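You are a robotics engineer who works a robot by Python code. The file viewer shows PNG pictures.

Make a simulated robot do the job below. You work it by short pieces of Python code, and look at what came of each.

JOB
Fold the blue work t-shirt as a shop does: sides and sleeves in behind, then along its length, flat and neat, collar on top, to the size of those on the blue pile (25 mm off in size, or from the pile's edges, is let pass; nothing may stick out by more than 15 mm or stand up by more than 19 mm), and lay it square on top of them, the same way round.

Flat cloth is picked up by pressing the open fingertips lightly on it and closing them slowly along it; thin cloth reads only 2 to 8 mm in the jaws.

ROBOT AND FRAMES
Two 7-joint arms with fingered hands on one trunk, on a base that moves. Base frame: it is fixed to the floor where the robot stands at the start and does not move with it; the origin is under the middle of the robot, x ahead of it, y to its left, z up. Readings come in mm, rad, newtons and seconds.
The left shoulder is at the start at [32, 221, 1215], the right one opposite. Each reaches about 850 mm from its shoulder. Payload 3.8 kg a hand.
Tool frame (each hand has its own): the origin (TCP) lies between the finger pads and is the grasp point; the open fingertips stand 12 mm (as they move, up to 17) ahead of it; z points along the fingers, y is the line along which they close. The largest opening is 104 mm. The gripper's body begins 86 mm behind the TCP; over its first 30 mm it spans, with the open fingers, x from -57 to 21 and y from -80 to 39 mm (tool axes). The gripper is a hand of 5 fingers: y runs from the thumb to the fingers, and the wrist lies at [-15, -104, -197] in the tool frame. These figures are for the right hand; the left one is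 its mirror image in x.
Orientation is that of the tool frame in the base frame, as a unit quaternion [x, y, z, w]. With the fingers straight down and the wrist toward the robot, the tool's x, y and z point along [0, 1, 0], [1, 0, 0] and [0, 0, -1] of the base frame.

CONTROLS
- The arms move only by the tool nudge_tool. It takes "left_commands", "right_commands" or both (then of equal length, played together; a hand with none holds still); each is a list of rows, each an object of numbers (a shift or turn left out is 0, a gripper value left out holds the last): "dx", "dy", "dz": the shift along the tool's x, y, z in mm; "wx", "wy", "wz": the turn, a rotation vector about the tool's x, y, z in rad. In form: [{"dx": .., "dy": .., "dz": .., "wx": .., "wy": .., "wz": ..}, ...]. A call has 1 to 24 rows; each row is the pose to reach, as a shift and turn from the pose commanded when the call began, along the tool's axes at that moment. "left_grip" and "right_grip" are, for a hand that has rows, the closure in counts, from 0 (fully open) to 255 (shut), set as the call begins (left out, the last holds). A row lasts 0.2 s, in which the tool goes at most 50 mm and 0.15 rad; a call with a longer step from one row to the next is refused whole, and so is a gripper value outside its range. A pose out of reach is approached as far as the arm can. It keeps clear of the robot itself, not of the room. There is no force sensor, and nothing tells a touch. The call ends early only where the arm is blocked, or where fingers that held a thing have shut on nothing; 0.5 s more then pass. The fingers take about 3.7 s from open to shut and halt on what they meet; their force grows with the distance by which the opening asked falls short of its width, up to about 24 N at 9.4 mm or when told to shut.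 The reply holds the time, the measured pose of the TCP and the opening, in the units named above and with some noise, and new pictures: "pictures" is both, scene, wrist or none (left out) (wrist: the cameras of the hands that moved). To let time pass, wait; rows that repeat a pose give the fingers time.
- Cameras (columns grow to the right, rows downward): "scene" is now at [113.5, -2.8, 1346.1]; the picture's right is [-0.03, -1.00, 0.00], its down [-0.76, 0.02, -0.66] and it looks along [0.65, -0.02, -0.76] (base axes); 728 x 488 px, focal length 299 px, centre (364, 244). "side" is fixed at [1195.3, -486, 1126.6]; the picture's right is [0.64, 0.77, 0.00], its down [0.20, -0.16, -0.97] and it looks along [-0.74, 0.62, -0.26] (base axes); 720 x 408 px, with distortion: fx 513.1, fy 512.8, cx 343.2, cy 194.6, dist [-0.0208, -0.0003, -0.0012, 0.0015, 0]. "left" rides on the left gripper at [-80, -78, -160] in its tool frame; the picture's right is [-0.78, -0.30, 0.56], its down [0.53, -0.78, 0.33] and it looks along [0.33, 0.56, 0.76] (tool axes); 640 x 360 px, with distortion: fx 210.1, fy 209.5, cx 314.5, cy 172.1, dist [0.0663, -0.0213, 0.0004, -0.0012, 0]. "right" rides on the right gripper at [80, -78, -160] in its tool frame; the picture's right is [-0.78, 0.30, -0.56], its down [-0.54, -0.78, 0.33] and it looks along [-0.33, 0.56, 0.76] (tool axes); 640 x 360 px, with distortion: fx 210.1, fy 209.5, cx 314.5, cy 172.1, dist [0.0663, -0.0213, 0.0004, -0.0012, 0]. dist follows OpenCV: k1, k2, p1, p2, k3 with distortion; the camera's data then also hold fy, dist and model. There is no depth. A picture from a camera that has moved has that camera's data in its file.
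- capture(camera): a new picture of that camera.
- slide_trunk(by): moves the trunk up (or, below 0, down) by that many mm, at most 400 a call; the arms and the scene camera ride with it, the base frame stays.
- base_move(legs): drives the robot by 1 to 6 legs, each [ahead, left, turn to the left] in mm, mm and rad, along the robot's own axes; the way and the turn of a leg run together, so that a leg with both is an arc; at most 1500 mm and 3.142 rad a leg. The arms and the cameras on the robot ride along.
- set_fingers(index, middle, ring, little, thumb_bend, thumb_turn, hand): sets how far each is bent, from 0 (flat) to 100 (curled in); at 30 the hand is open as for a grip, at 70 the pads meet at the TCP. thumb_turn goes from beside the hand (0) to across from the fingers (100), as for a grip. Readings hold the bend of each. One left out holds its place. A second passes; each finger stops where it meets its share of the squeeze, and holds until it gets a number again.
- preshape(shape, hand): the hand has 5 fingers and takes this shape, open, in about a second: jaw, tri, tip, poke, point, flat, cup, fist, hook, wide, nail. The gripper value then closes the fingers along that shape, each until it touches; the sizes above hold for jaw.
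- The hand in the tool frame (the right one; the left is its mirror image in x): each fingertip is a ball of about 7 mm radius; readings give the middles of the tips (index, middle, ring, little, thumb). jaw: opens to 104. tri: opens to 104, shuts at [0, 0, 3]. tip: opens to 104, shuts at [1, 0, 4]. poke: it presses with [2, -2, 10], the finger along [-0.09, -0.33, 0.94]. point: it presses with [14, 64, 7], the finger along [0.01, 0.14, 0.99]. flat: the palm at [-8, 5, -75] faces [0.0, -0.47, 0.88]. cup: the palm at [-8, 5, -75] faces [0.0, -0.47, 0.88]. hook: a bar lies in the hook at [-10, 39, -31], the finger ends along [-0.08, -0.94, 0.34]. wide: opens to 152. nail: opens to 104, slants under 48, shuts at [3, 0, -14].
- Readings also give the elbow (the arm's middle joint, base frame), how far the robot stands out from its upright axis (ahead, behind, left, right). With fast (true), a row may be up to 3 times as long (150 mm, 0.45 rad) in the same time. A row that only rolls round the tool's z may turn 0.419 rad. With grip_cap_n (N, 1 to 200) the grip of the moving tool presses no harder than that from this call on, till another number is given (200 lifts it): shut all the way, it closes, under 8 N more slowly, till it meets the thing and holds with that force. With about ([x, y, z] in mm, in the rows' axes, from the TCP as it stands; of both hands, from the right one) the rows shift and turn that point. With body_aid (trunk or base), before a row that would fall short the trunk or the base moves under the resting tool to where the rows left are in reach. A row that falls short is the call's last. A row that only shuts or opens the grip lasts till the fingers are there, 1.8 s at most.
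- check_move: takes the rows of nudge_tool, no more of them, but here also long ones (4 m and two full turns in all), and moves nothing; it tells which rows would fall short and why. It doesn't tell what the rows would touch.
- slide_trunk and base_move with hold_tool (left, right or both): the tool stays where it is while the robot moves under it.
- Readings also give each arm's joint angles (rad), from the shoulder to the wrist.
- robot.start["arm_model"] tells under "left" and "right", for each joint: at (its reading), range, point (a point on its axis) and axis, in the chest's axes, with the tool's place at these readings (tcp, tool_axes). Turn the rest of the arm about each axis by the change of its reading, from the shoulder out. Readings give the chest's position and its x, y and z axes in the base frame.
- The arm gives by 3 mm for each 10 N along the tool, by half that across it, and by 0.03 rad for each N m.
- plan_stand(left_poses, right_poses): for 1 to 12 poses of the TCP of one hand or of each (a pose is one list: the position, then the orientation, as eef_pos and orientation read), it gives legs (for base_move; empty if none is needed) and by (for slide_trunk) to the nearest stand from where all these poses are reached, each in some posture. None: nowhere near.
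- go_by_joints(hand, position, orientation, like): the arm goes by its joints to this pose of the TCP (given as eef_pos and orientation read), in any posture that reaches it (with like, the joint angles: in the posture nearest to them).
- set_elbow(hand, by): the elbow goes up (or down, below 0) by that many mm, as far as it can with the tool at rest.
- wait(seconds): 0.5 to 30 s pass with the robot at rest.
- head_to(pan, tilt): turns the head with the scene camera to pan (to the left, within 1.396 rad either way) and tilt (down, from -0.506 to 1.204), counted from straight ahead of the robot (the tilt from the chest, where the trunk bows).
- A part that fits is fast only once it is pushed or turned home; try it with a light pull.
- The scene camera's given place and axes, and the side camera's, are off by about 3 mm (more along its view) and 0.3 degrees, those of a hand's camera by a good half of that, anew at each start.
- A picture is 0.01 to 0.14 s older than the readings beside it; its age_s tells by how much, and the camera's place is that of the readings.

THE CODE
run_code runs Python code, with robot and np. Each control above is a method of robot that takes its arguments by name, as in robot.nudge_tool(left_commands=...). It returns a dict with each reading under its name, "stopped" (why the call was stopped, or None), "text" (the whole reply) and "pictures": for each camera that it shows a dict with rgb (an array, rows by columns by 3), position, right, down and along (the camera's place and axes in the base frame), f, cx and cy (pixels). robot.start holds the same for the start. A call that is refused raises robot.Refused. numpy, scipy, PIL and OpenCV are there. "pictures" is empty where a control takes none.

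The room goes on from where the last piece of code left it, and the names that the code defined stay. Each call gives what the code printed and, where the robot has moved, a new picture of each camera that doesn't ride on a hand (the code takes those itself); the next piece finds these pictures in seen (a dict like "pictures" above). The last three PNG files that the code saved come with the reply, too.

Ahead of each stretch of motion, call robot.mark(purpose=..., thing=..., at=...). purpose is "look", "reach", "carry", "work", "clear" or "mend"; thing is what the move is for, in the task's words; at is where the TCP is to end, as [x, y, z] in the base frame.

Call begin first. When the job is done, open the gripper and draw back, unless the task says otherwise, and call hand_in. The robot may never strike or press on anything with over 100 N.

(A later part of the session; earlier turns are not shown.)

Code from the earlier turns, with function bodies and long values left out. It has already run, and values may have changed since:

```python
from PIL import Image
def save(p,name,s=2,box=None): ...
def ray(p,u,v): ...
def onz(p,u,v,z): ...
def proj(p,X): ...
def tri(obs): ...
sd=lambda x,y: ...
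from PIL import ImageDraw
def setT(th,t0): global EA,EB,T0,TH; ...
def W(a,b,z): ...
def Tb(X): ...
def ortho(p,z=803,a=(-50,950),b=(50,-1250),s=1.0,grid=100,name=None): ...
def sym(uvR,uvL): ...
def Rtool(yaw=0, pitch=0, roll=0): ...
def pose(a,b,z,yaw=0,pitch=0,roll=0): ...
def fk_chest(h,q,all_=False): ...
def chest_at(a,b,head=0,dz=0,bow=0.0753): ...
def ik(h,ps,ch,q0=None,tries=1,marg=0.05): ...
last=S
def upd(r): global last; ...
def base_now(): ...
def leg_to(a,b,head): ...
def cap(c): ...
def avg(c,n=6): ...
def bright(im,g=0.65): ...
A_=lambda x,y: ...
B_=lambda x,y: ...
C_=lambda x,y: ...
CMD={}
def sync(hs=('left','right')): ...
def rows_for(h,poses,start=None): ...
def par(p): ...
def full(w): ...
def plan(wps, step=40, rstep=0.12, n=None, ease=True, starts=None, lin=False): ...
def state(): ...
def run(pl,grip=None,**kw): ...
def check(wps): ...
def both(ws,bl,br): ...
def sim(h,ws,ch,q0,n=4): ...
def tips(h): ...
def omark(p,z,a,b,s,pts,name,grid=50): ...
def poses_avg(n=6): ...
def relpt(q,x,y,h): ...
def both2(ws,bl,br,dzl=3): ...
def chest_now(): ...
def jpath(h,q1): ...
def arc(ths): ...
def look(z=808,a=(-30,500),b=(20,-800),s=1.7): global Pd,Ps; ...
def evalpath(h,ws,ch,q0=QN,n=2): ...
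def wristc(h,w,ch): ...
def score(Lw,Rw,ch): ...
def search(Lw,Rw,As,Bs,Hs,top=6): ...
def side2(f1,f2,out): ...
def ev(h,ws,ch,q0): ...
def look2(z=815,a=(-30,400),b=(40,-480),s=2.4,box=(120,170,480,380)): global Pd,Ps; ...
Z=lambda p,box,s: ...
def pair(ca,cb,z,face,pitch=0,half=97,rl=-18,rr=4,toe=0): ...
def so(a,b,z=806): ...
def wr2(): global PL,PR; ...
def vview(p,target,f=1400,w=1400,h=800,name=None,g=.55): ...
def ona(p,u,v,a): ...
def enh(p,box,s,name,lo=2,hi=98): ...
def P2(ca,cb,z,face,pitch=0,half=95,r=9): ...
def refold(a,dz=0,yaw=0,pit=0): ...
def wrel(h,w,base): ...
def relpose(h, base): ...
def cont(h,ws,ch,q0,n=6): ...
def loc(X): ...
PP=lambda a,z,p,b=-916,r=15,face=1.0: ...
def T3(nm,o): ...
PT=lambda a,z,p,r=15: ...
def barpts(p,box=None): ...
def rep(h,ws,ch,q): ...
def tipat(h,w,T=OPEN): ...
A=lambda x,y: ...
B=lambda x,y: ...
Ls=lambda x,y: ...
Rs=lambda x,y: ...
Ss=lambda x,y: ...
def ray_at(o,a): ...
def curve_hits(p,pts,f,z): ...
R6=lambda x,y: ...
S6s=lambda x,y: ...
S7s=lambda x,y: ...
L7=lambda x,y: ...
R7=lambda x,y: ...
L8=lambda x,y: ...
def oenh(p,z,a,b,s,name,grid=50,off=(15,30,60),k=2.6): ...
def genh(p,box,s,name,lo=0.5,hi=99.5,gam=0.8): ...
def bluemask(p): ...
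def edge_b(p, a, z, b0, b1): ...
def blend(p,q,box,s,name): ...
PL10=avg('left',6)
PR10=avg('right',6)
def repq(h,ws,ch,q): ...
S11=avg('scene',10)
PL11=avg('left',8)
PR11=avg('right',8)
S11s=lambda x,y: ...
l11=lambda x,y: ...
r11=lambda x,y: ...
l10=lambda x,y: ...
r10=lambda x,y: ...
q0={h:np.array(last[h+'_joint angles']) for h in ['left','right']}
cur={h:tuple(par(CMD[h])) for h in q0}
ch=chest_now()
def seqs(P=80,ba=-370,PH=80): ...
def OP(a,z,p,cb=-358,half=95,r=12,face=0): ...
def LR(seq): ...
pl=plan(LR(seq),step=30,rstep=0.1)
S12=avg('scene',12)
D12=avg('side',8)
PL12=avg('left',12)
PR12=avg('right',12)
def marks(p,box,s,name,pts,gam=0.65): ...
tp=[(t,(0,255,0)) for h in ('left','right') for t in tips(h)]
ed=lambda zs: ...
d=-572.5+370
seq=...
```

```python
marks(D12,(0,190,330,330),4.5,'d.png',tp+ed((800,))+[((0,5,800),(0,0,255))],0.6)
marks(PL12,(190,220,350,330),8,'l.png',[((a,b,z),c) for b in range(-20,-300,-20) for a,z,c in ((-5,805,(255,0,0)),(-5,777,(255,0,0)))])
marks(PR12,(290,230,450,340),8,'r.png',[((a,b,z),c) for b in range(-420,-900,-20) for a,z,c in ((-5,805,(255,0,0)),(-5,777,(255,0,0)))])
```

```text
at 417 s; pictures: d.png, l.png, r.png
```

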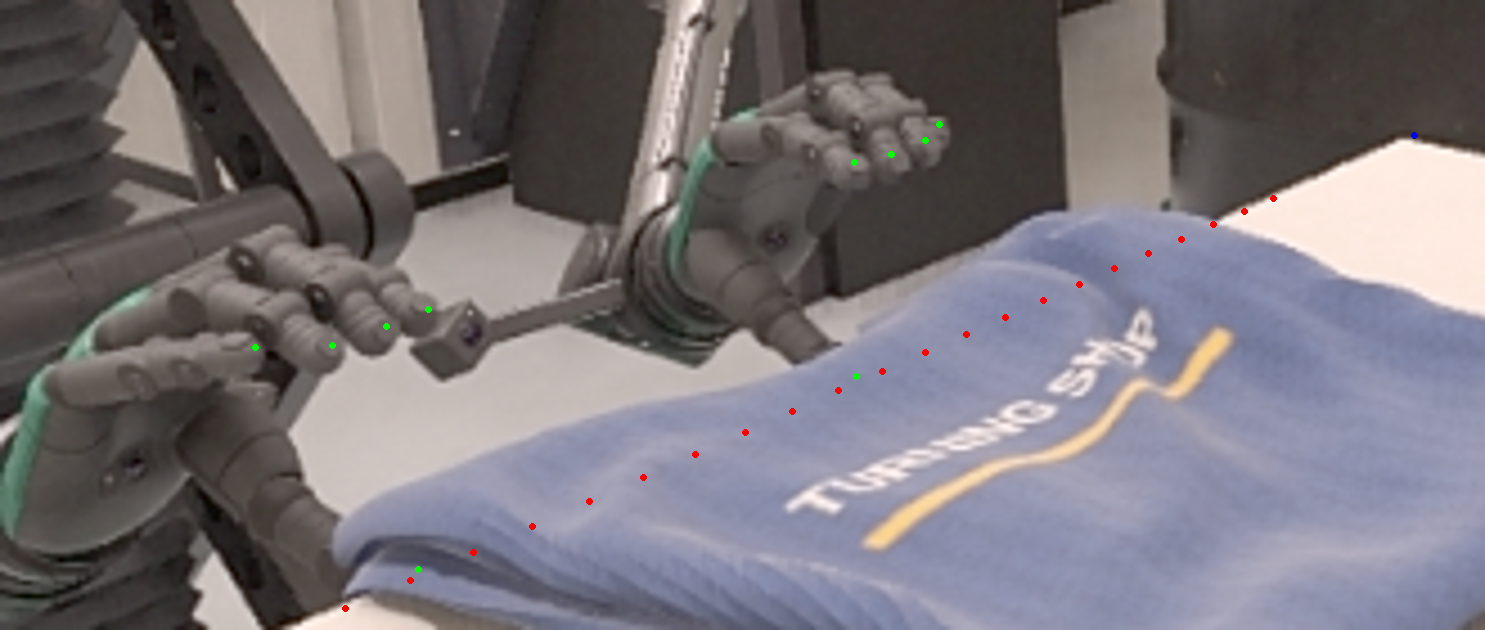

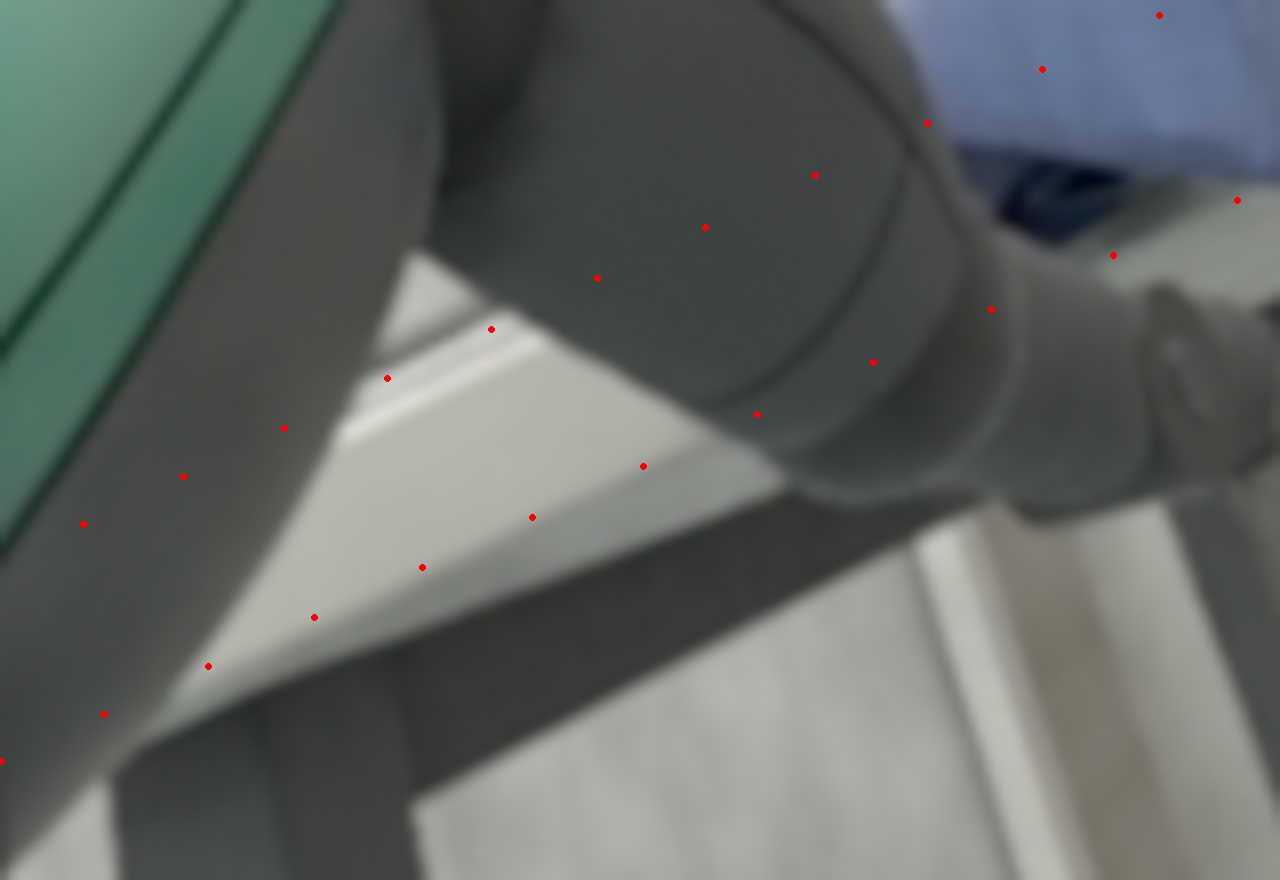

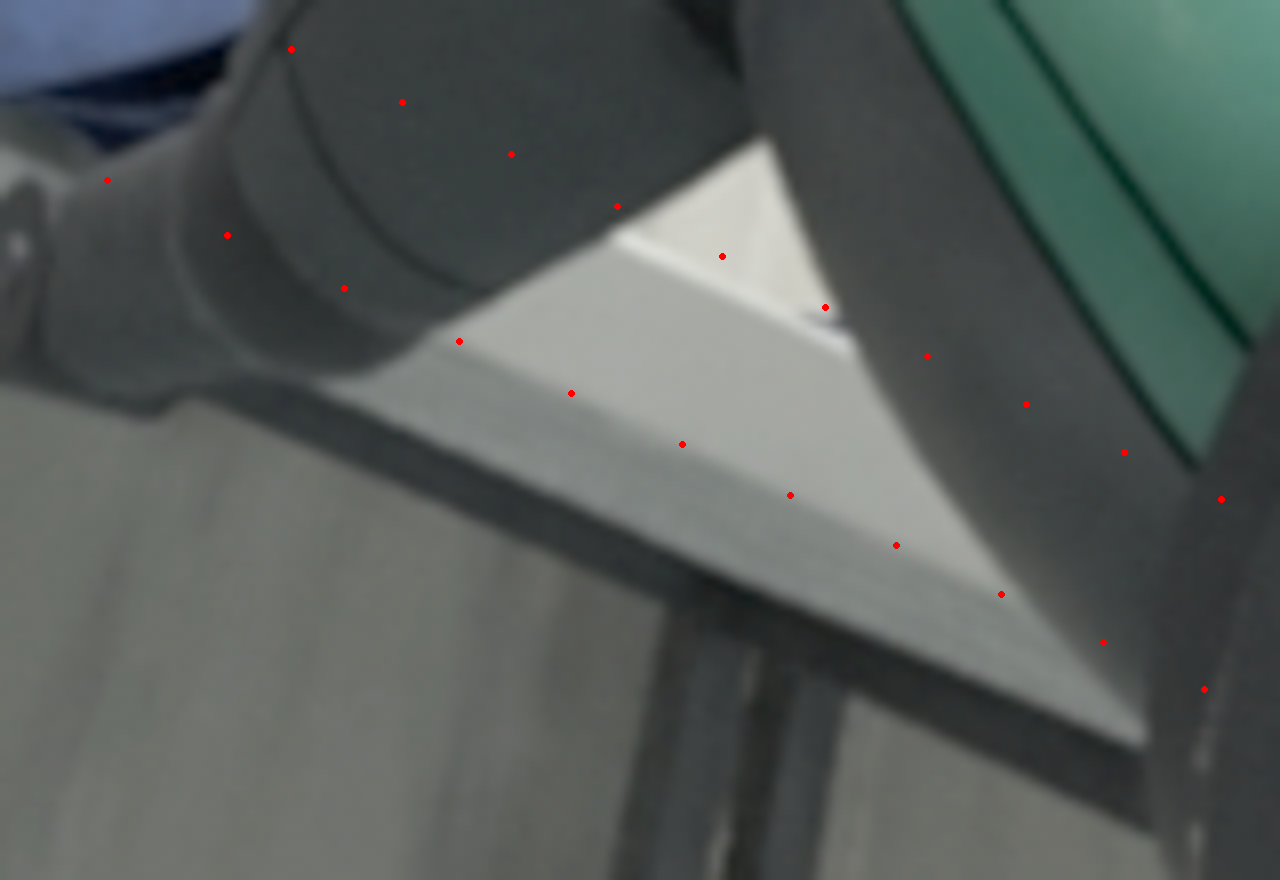

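```python
l12=lambda x,y:(PL12,280+x/4-0.5,40+y/4-0.5); r12=lambda x,y:(PR12,x/4-0.5,50+y/4-0.5); d12=lambda x,y:(D12,x/4.5-0.5,190+y/4.5-0.5)
T3('hem R',[l12(1287,323),d12(343,594)])
T3('shoulder R',[l12(1215,222),d12(334,550)])
T3('hem L',[l12(140,828),r12(167,338)])
T3('tip L',[l12(368,830),r12(312,505)]); T3('tip R',[l12(1110,500),r12(1062,808)])
genh(PL12,(520,70,640,170),10,'l.png',gam=0.55)
genh(PR12,(20,85,140,185),10,'r.png',gam=0.55)
genh(D12,(60,285,160,345),12,'d.png',gam=0.6)
```

```text
hem R [ -34.9 -501.6  785.7] [[0.3, -0.4], [0.3, 0.1]]
shoulder R [ -26.8 -510.1  809. ] [[-2.0, 5.1], [-2.9, -1.7]]
hem L [ -43.8 -238.9  780.9] [[1.3, 2.9], [2.7, -3.3]]
tip L [ -66.8 -292.2  761.5] [[0.7, 1.4], [1.3, -1.4]]
tip R [ -70.1 -431.3  763.9] [[3.7, 3.3], [1.5, -3.5]]
at 417 s; pictures: l.png, r.png, d.png
```

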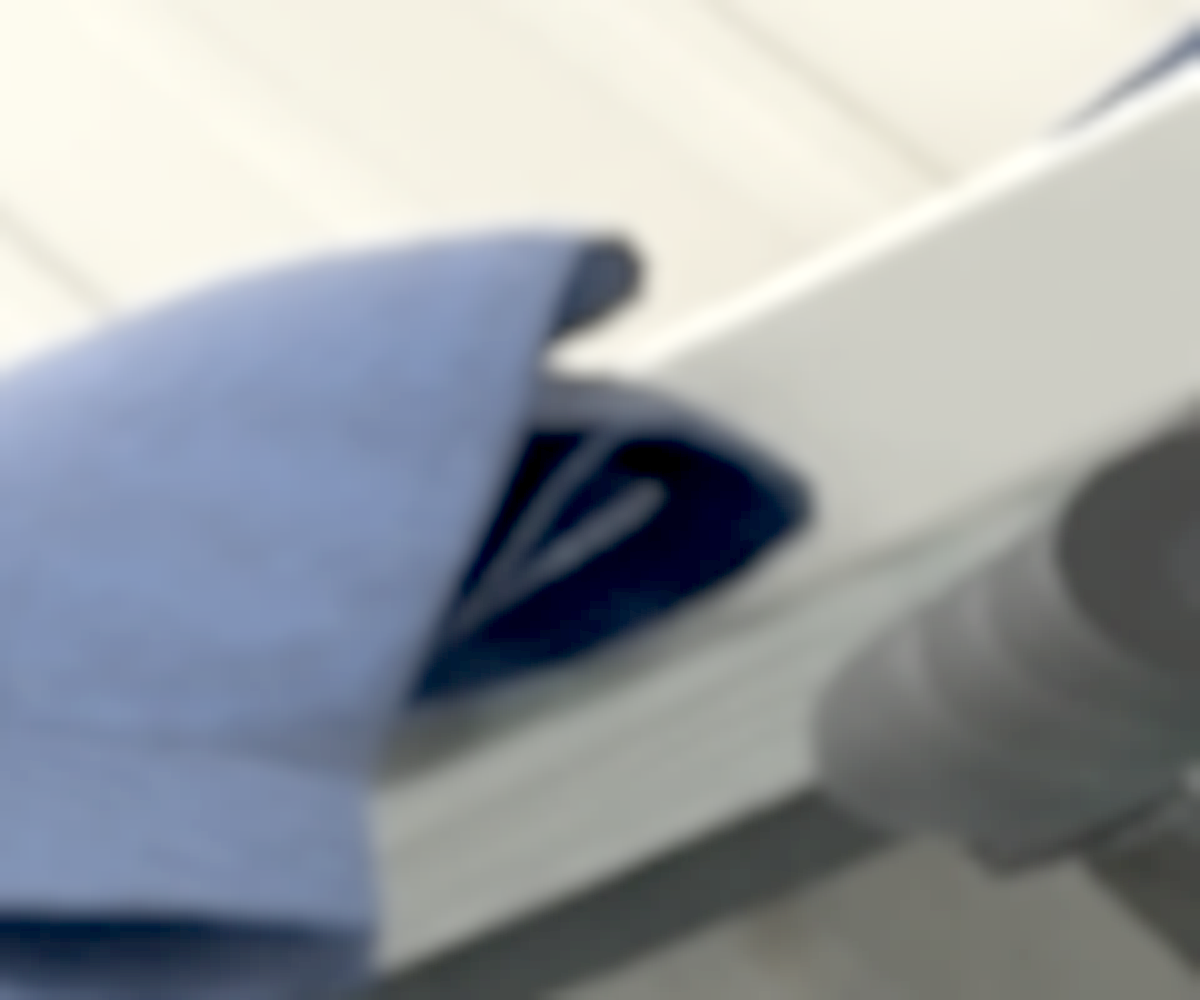

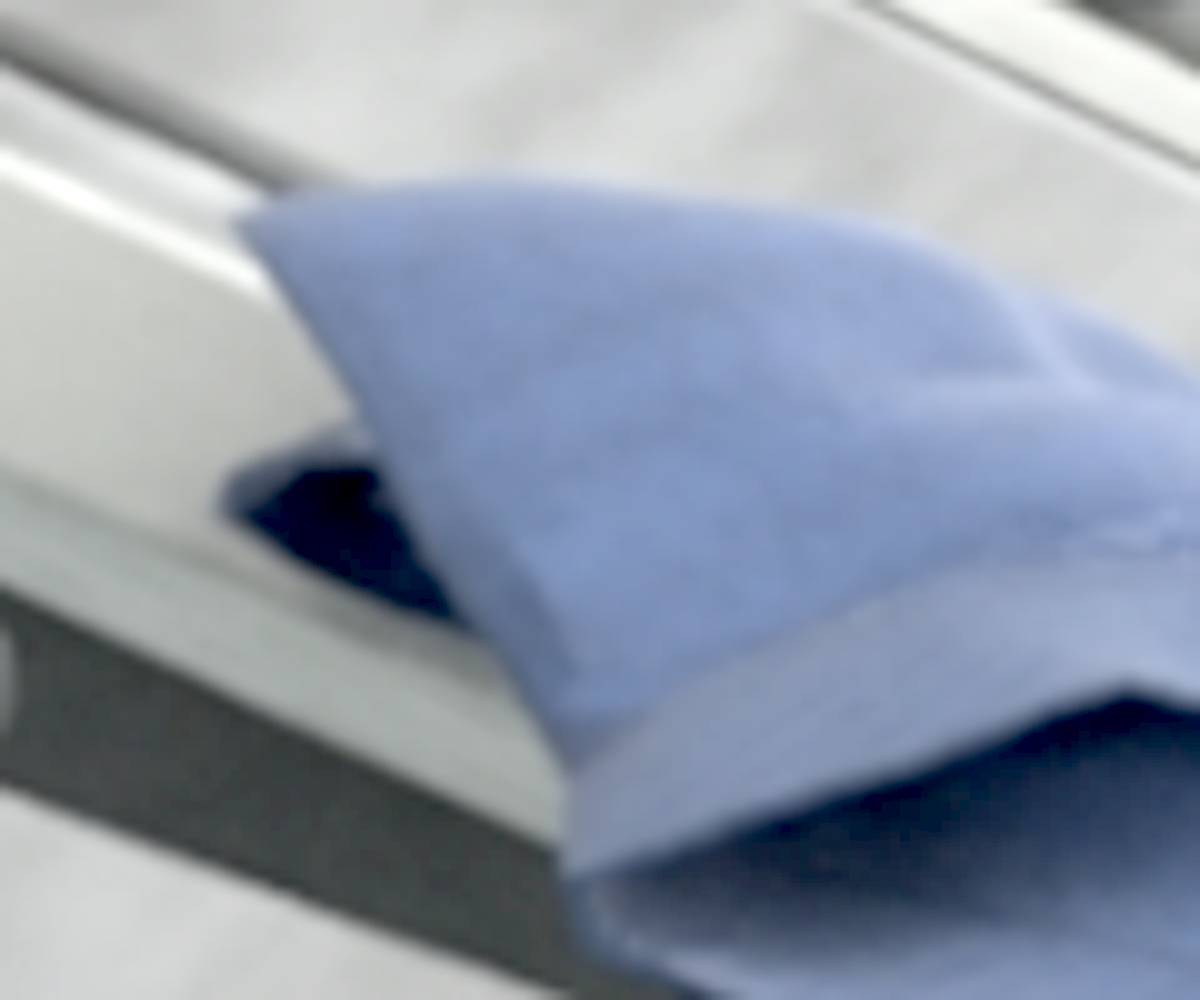

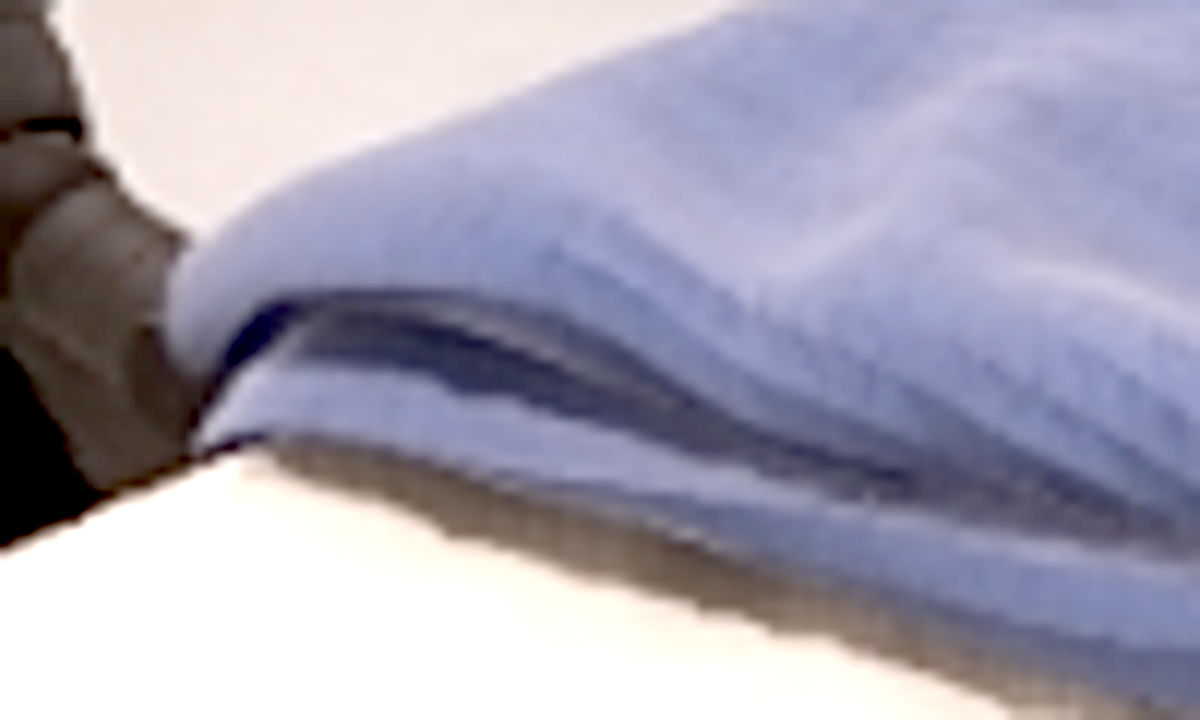

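```python
robot.mark(purpose='reach',thing='collar end of the blue work t-shirt',at=list(map(float,W(-11,-266,826))))
pl=plan(LR([OP(-30,805,80,cb=-360),OP(-7,806,80,cb=-361)]),step=13); print(len(pl['left']))
run(pl)
print(np.round(tips('left'),1).tolist()); print(np.round(tips('right'),1).tolist())
PL13=avg('left',6); PR13=avg('right',6)
def duo(a,b,name,boxl=(240,110,520,330),boxr=(120,110,400,330),s=2.8,g=0.6):
    A_=Image.fromarray(bright(a['rgb'],g)).crop(boxl); B_=Image.fromarray(bright(b['rgb'],g)).crop(boxr)
    A_=A_.resize((int(A_.width*s),int(A_.height*s)),Image.LANCZOS); B_=B_.resize((int(B_.width*s),int(B_.height*s)),Image.LANCZOS)
    im=Image.new('RGB',(A_.width+B_.width,max(A_.height,B_.height))); im.paste(A_,(0,0)); im.paste(B_,(A_.width,0)); im.save(name)
duo(PL13,PR13,'w0.png')
pl=plan(LR([OP(-10.5,816,80,cb=-361)]),n=7,ease=False)
run(pl,grip=148)
state(); print(np.round(tips('left'),1).tolist()); print(np.round(tips('right'),1).tolist())
PL13=avg('left',6); PR13=avg('right',6)
save(dict(rgb=bright(PL13['rgb'],0.55)),'l.png',3.4,box=(230,20,640,300)); save(dict(rgb=bright(PR13['rgb'],0.55)),'r.png',3.4,box=(0,20,410,300))
```

```text
8
[[3.6, -272.7, 852.7], [6.8, -256.9, 852.3], [6.6, -239.3, 853.2], [-4.2, -222.0, 853.3], [-12.4, -266.9, 759.5]]
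[[3.9, -449.7, 851.6], [7.1, -466.0, 852.1], [6.8, -483.4, 851.9], [-3.5, -501.3, 855.1], [-13.0, -455.6, 757.9]]
left meas [ -10.8 -266.   817.    -0.2   80.1  -11.9] cmd [ -10.5 -266.   816.     0.    80.   -12. ] gap 22.2 q [ 0.48  0.45 -1.15  1.2   1.2   1.16 -0.51] elbow [-419.  -33.  935.]
right meas [ -10.  -455.5  816.     0.9   80.    11. ] cmd [ -10.5 -456.   816.     0.    80.    12. ] gap 43.7 q [ 0.55  0.49 -1.28  1.2  -1.84 -1.22  2.62] elbow [-407. -690.  945.]
base [-572.4 -358.2   -0.1] chest z 1189.5 clock 421.1
[[-5.4, -273.1, 834.1], [-1.2, -256.2, 835.0], [-3.0, -238.5, 830.3], [-11.2, -221.5, 833.5], [-11.1, -266.4, 798.6]]
[[-2.2, -448.3, 844.0], [1.4, -465.4, 843.5], [1.5, -482.8, 843.4], [-7.4, -499.7, 848.9], [-12.3, -454.6, 785.8]]
at 421 s; pictures: scene, side, w0.png, l.png, r.png
```

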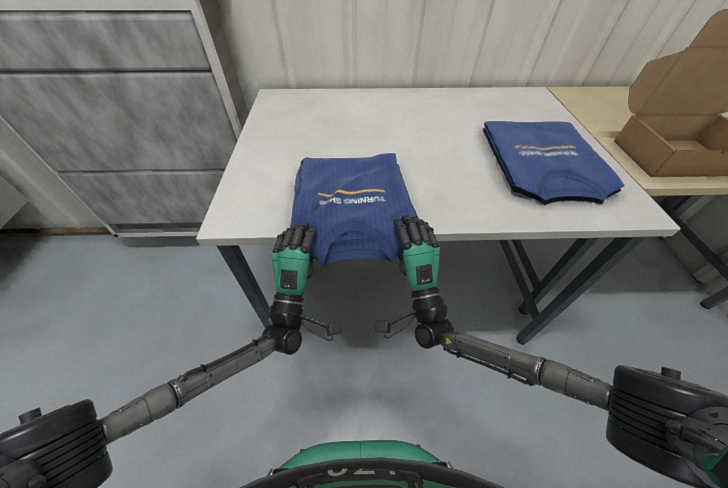

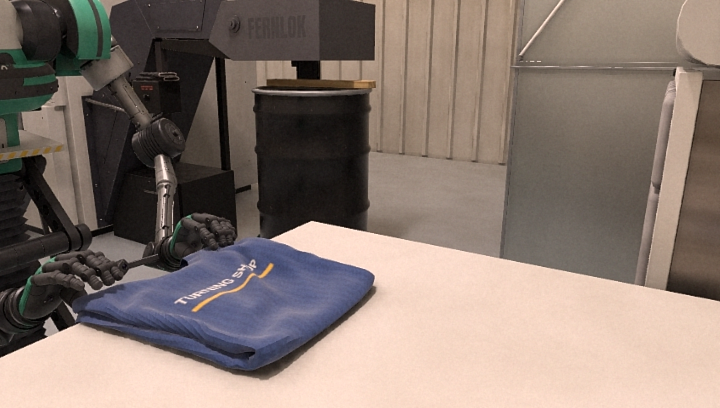

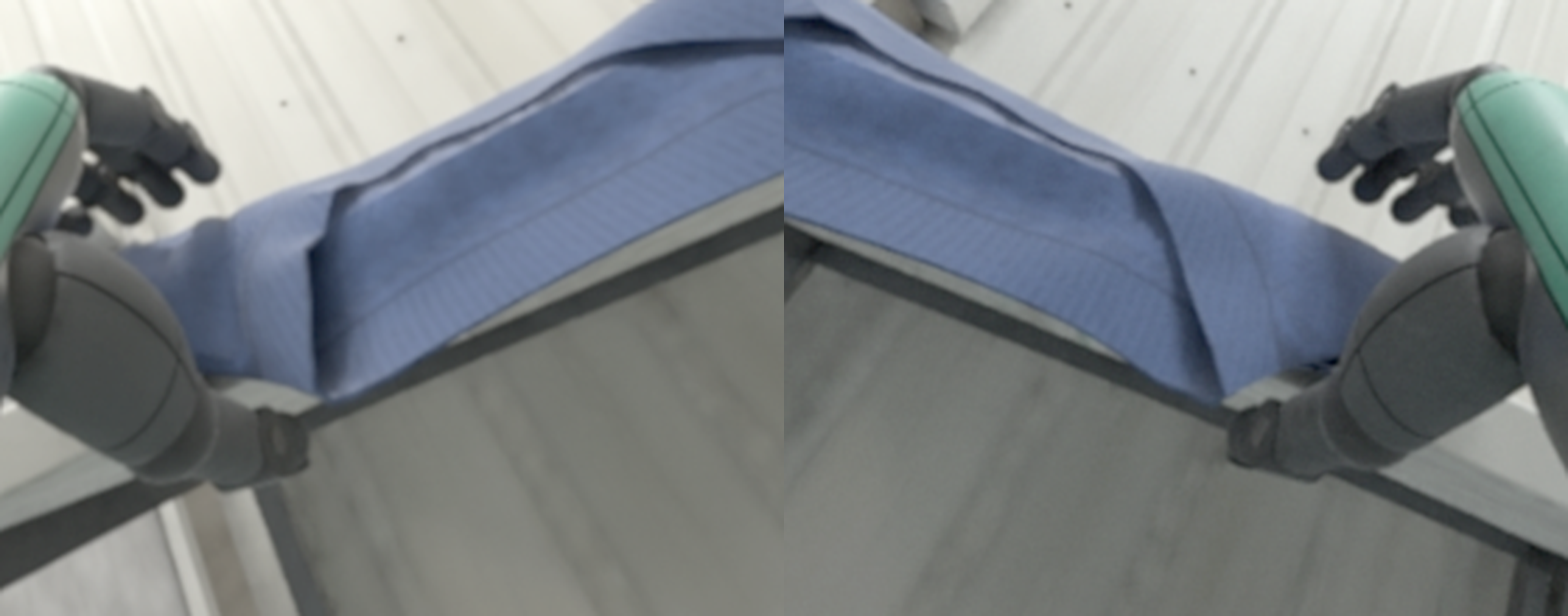

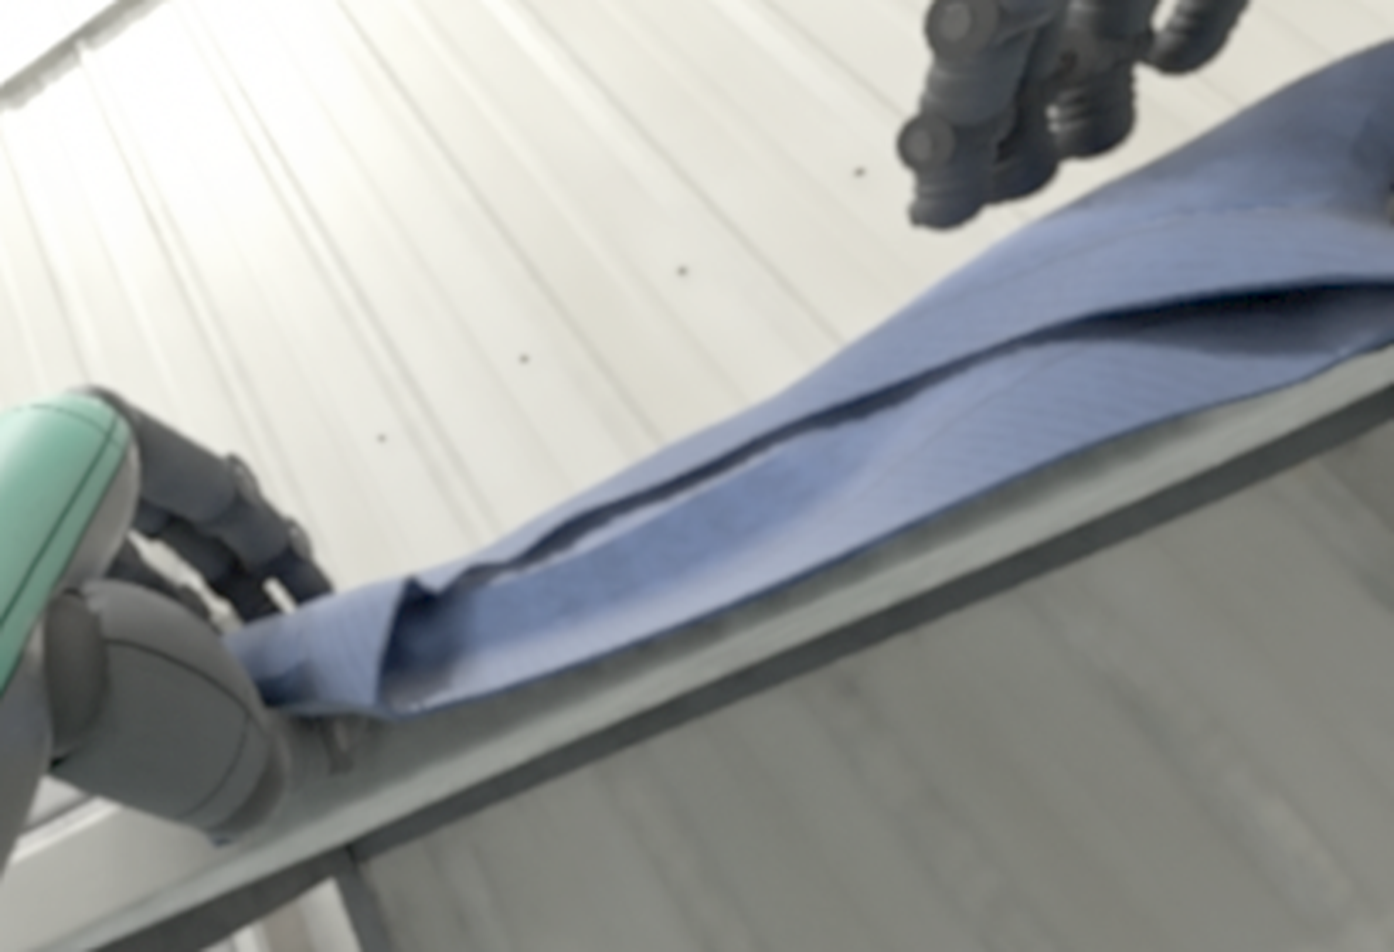

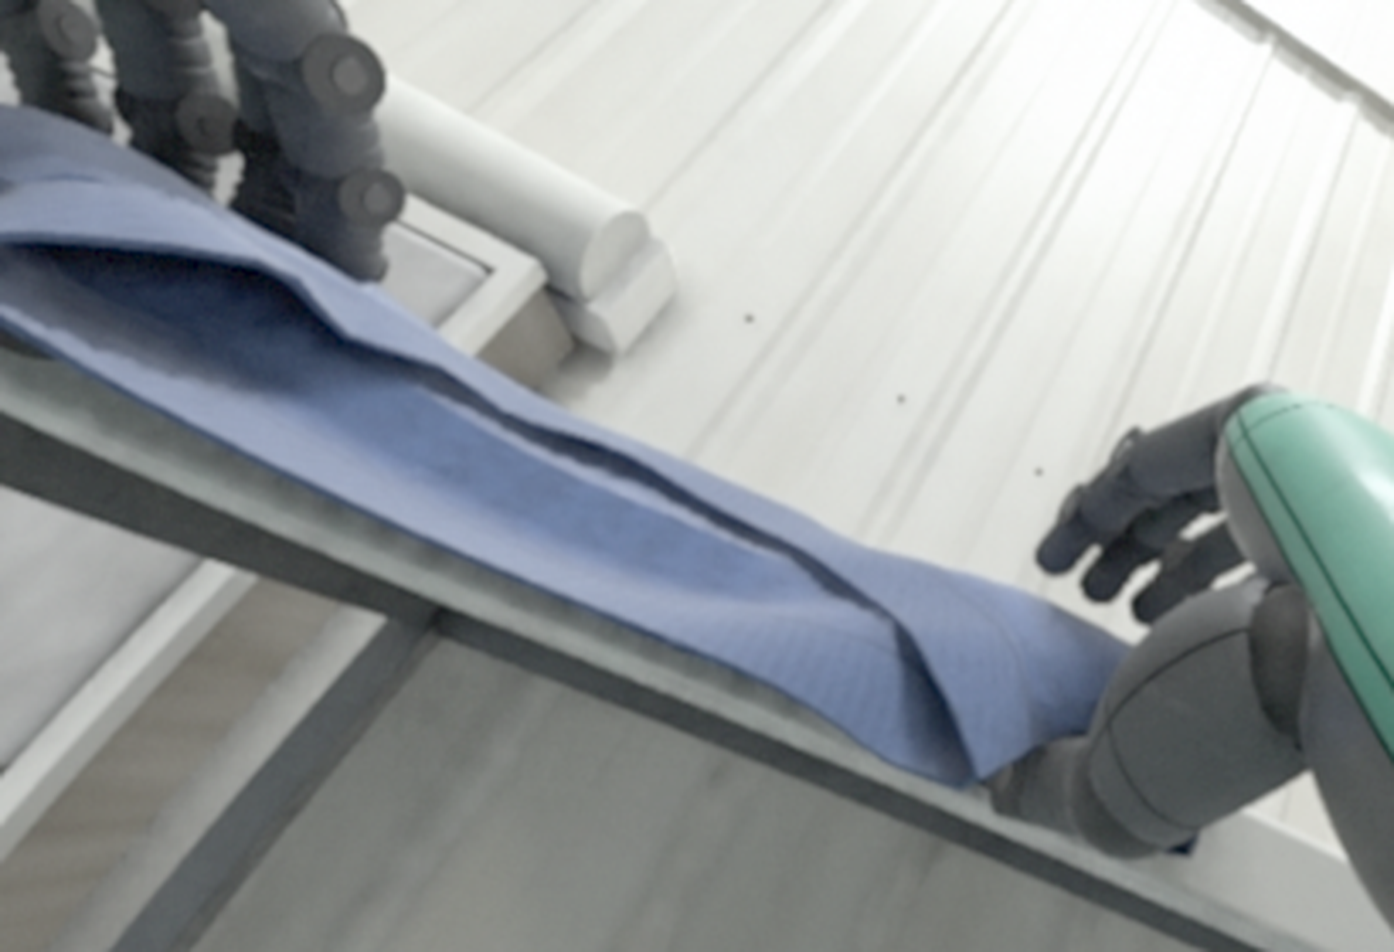

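```python
pl=plan(LR([OP(-12,824,80,cb=-361),OP(-11,828,80,cb=-361)]),n=9,ease=False)
run(pl,grip=255)
state(); print(np.round(tips('left'),1).tolist(),last['left_bend']); print(np.round(tips('right'),1).tolist(),last['right_bend'])
PL13=avg('left',6); PR13=avg('right',6); S13=avg('scene',6)
save(dict(rgb=bright(PL13['rgb'],0.55)),'l.png',3.4,box=(230,20,640,300)); save(dict(rgb=bright(PR13['rgb'],0.55)),'r.png',3.4,box=(0,20,410,300))
genh(S13,(265,140,455,290),6.5,'b.png')
```

```text
left meas [ -11.6 -265.9  828.2   -0.2   80.1  -11.9] cmd [ -11. -266.  828.    0.   80.  -12.] gap 8.2 q [ 0.47  0.48 -1.13  1.26  1.21  1.14 -0.55] elbow [-422.  -25.  937.]
right meas [ -11.1 -456.   828.3    0.9   80.1   11. ] cmd [ -11. -456.  828.    0.   80.   12.] gap 0.0 q [ 0.55  0.52 -1.26  1.26 -1.83 -1.2   2.59] elbow [-409. -699.  949.]
base [-572.4 -358.2   -0.1] chest z 1189.5 clock 423.8
[[-6.6, -273.3, 840.9], [-3.0, -255.3, 837.8], [-3.1, -238.1, 835.2], [-13.6, -222.4, 835.5], [-12.2, -267.8, 822.5]] [65.0, 67.0, 69.0, 71.0, 67.0, 100.0]
[[-7.8, -449.9, 831.8], [-2.3, -466.7, 832.0], [-3.9, -483.4, 827.8], [-13.5, -499.7, 831.3], [-8.4, -456.3, 812.9]] [68.0, 70.0, 71.0, 72.0, 70.0, 100.0]
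at 434 s; pictures: scene, side, l.png, r.png, b.png
```

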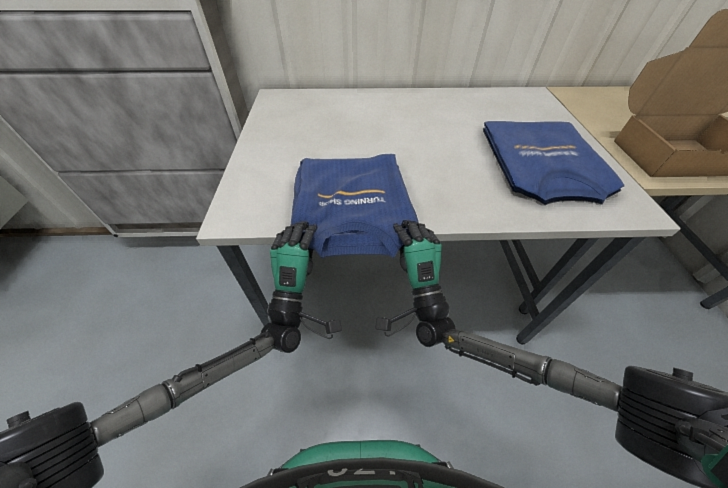

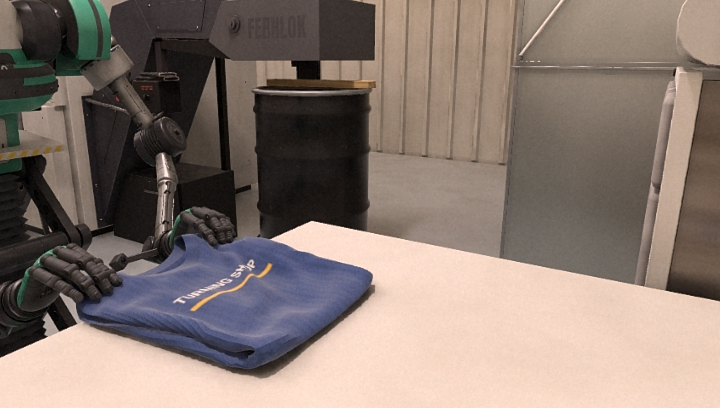

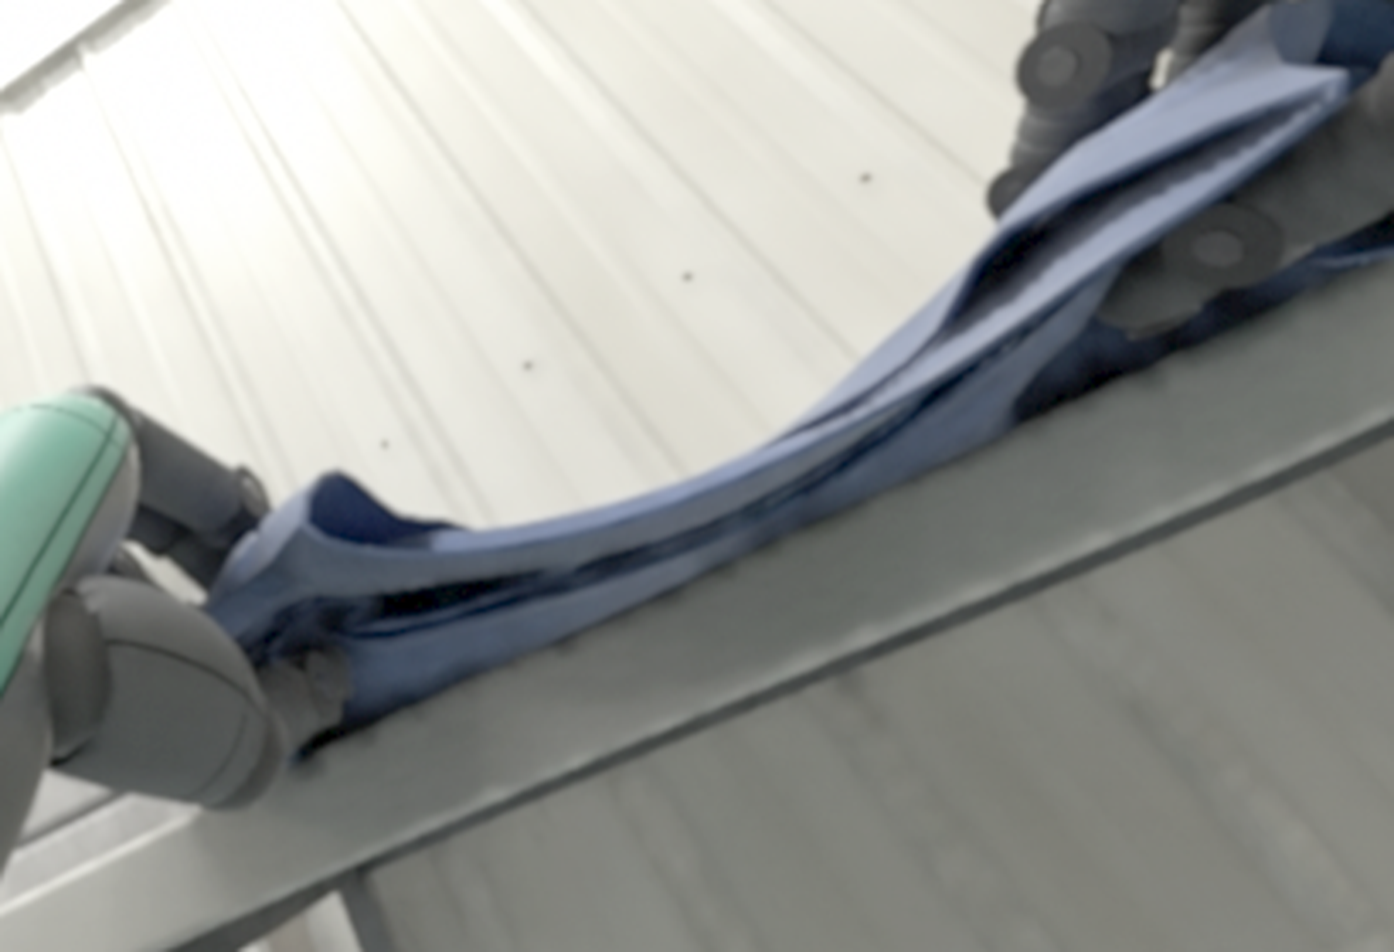

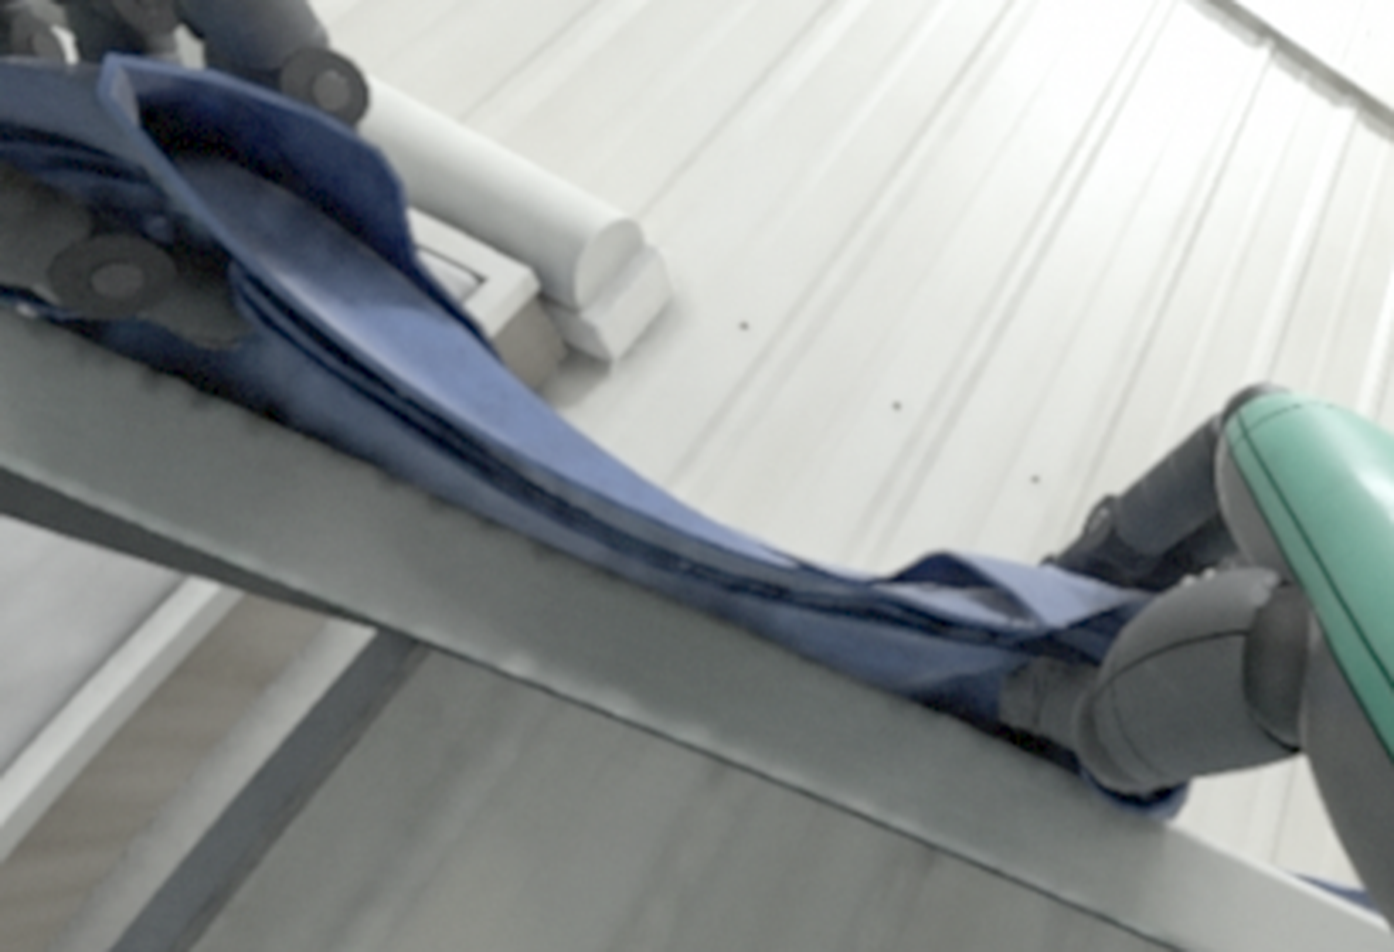

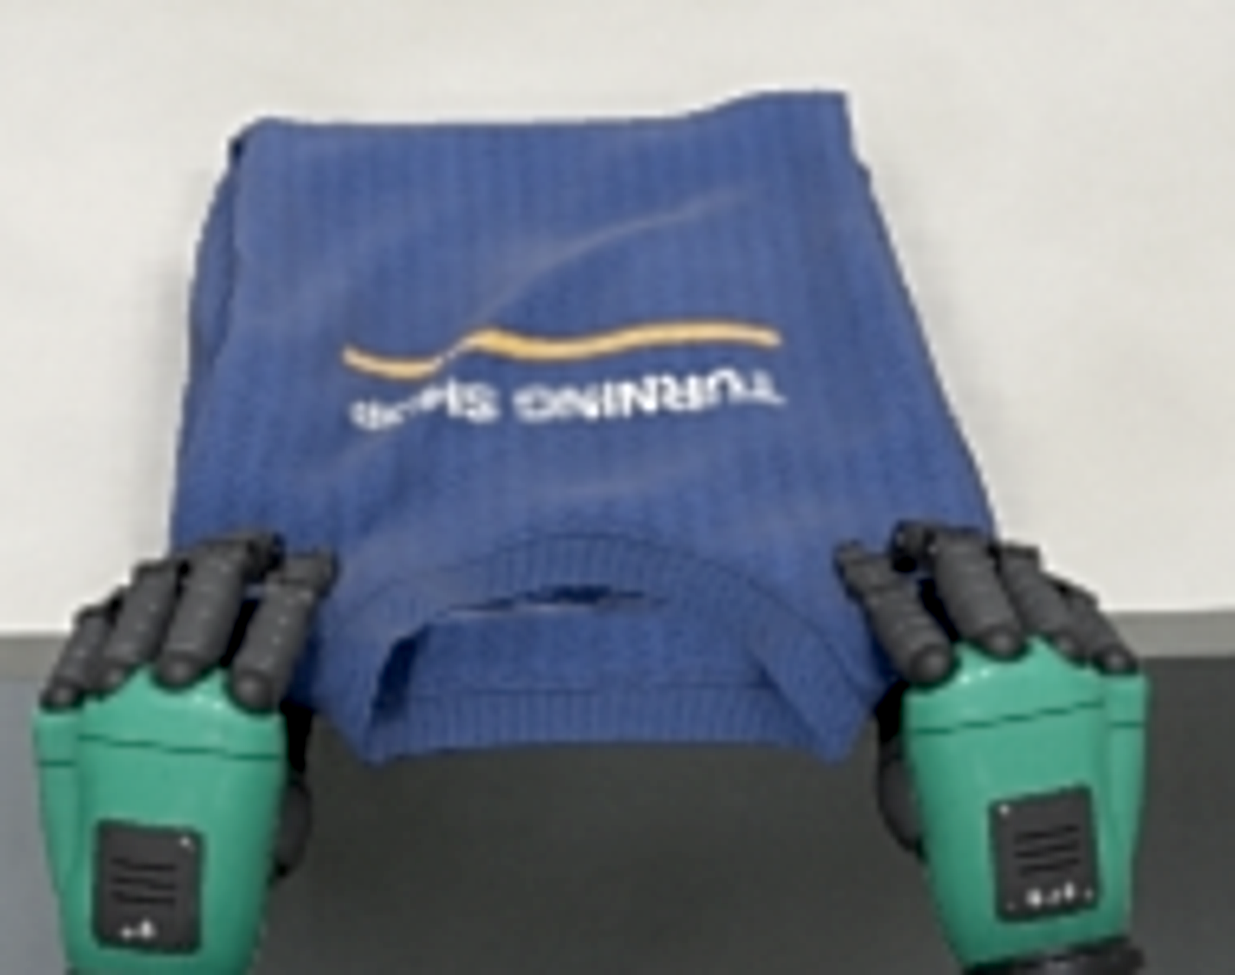

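```python
l13=lambda x,y:(PL13,230+x/3.4-0.5,20+y/3.4-0.5); r13=lambda x,y:(PR13,x/3.4-0.5,20+y/3.4-0.5); s13=lambda x,y:(S13,265+x/6.5-0.5,140+y/6.5-0.5)
T3('tip L',[r13(108,60),s13(372,765)]); T3('tip R',[l13(1345,75),s13(835,762)])
print('bar',np.round(Tb(onz(*s13(345,352),826))),np.round(Tb(onz(*s13(780,342),826))))
robot.mark(purpose='carry',thing='blue work t-shirt',at=list(map(float,W(90,-266,1140))))
pl=plan(LR([OP(-6,860,79,cb=-361,half=95.5),OP(15,930,74,cb=-361,half=96)]),step=14); print(len(pl['left']))
run(pl)
state()
PL14=avg('left',6); PR14=avg('right',6); S14=avg('scene',6); D14=avg('side',5)
save(dict(rgb=bright(PL14['rgb'],0.55)),'l.png',3.2,box=(200,20,640,360)); save(dict(rgb=bright(PR14['rgb'],0.55)),'r.png',3.2,box=(0,20,440,360))
save(dict(rgb=bright(D14['rgb'],0.6)),'d.png',3.6,box=(0,130,400,400))
```

```text
tip L [ -79.1 -287.9  827.5] [[1.8, 0.8], [-0.2, 0.2]]
tip R [ -80.3 -436.5  820.8] [[-11.0, 4.3], [1.1, 1.2]]
bar [ 118. -267.  826.] [ 119. -432.  826.]
10
left meas [  14.5 -265.3  930.4   -0.6   74.3  -11.5] cmd [  15. -265.  930.    0.   74.  -12.] gap 6.2 q [ 0.46  0.62 -0.96  1.68  1.52  0.83 -0.88] elbow [-426.   15.  957.]
right meas [  15.  -457.1  930.4   -0.5   74.2   12.5] cmd [  15. -457.  930.   -0.   74.   12.] gap 0.0 q [ 0.58  0.69 -1.11  1.68 -1.53 -0.92  2.28] elbow [-410. -744.  977.]
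base [-572.4 -358.2   -0.1] chest z 1189.4 clock 437.1
at 443 s; pictures: scene, side, l.png, r.png, d.png
```

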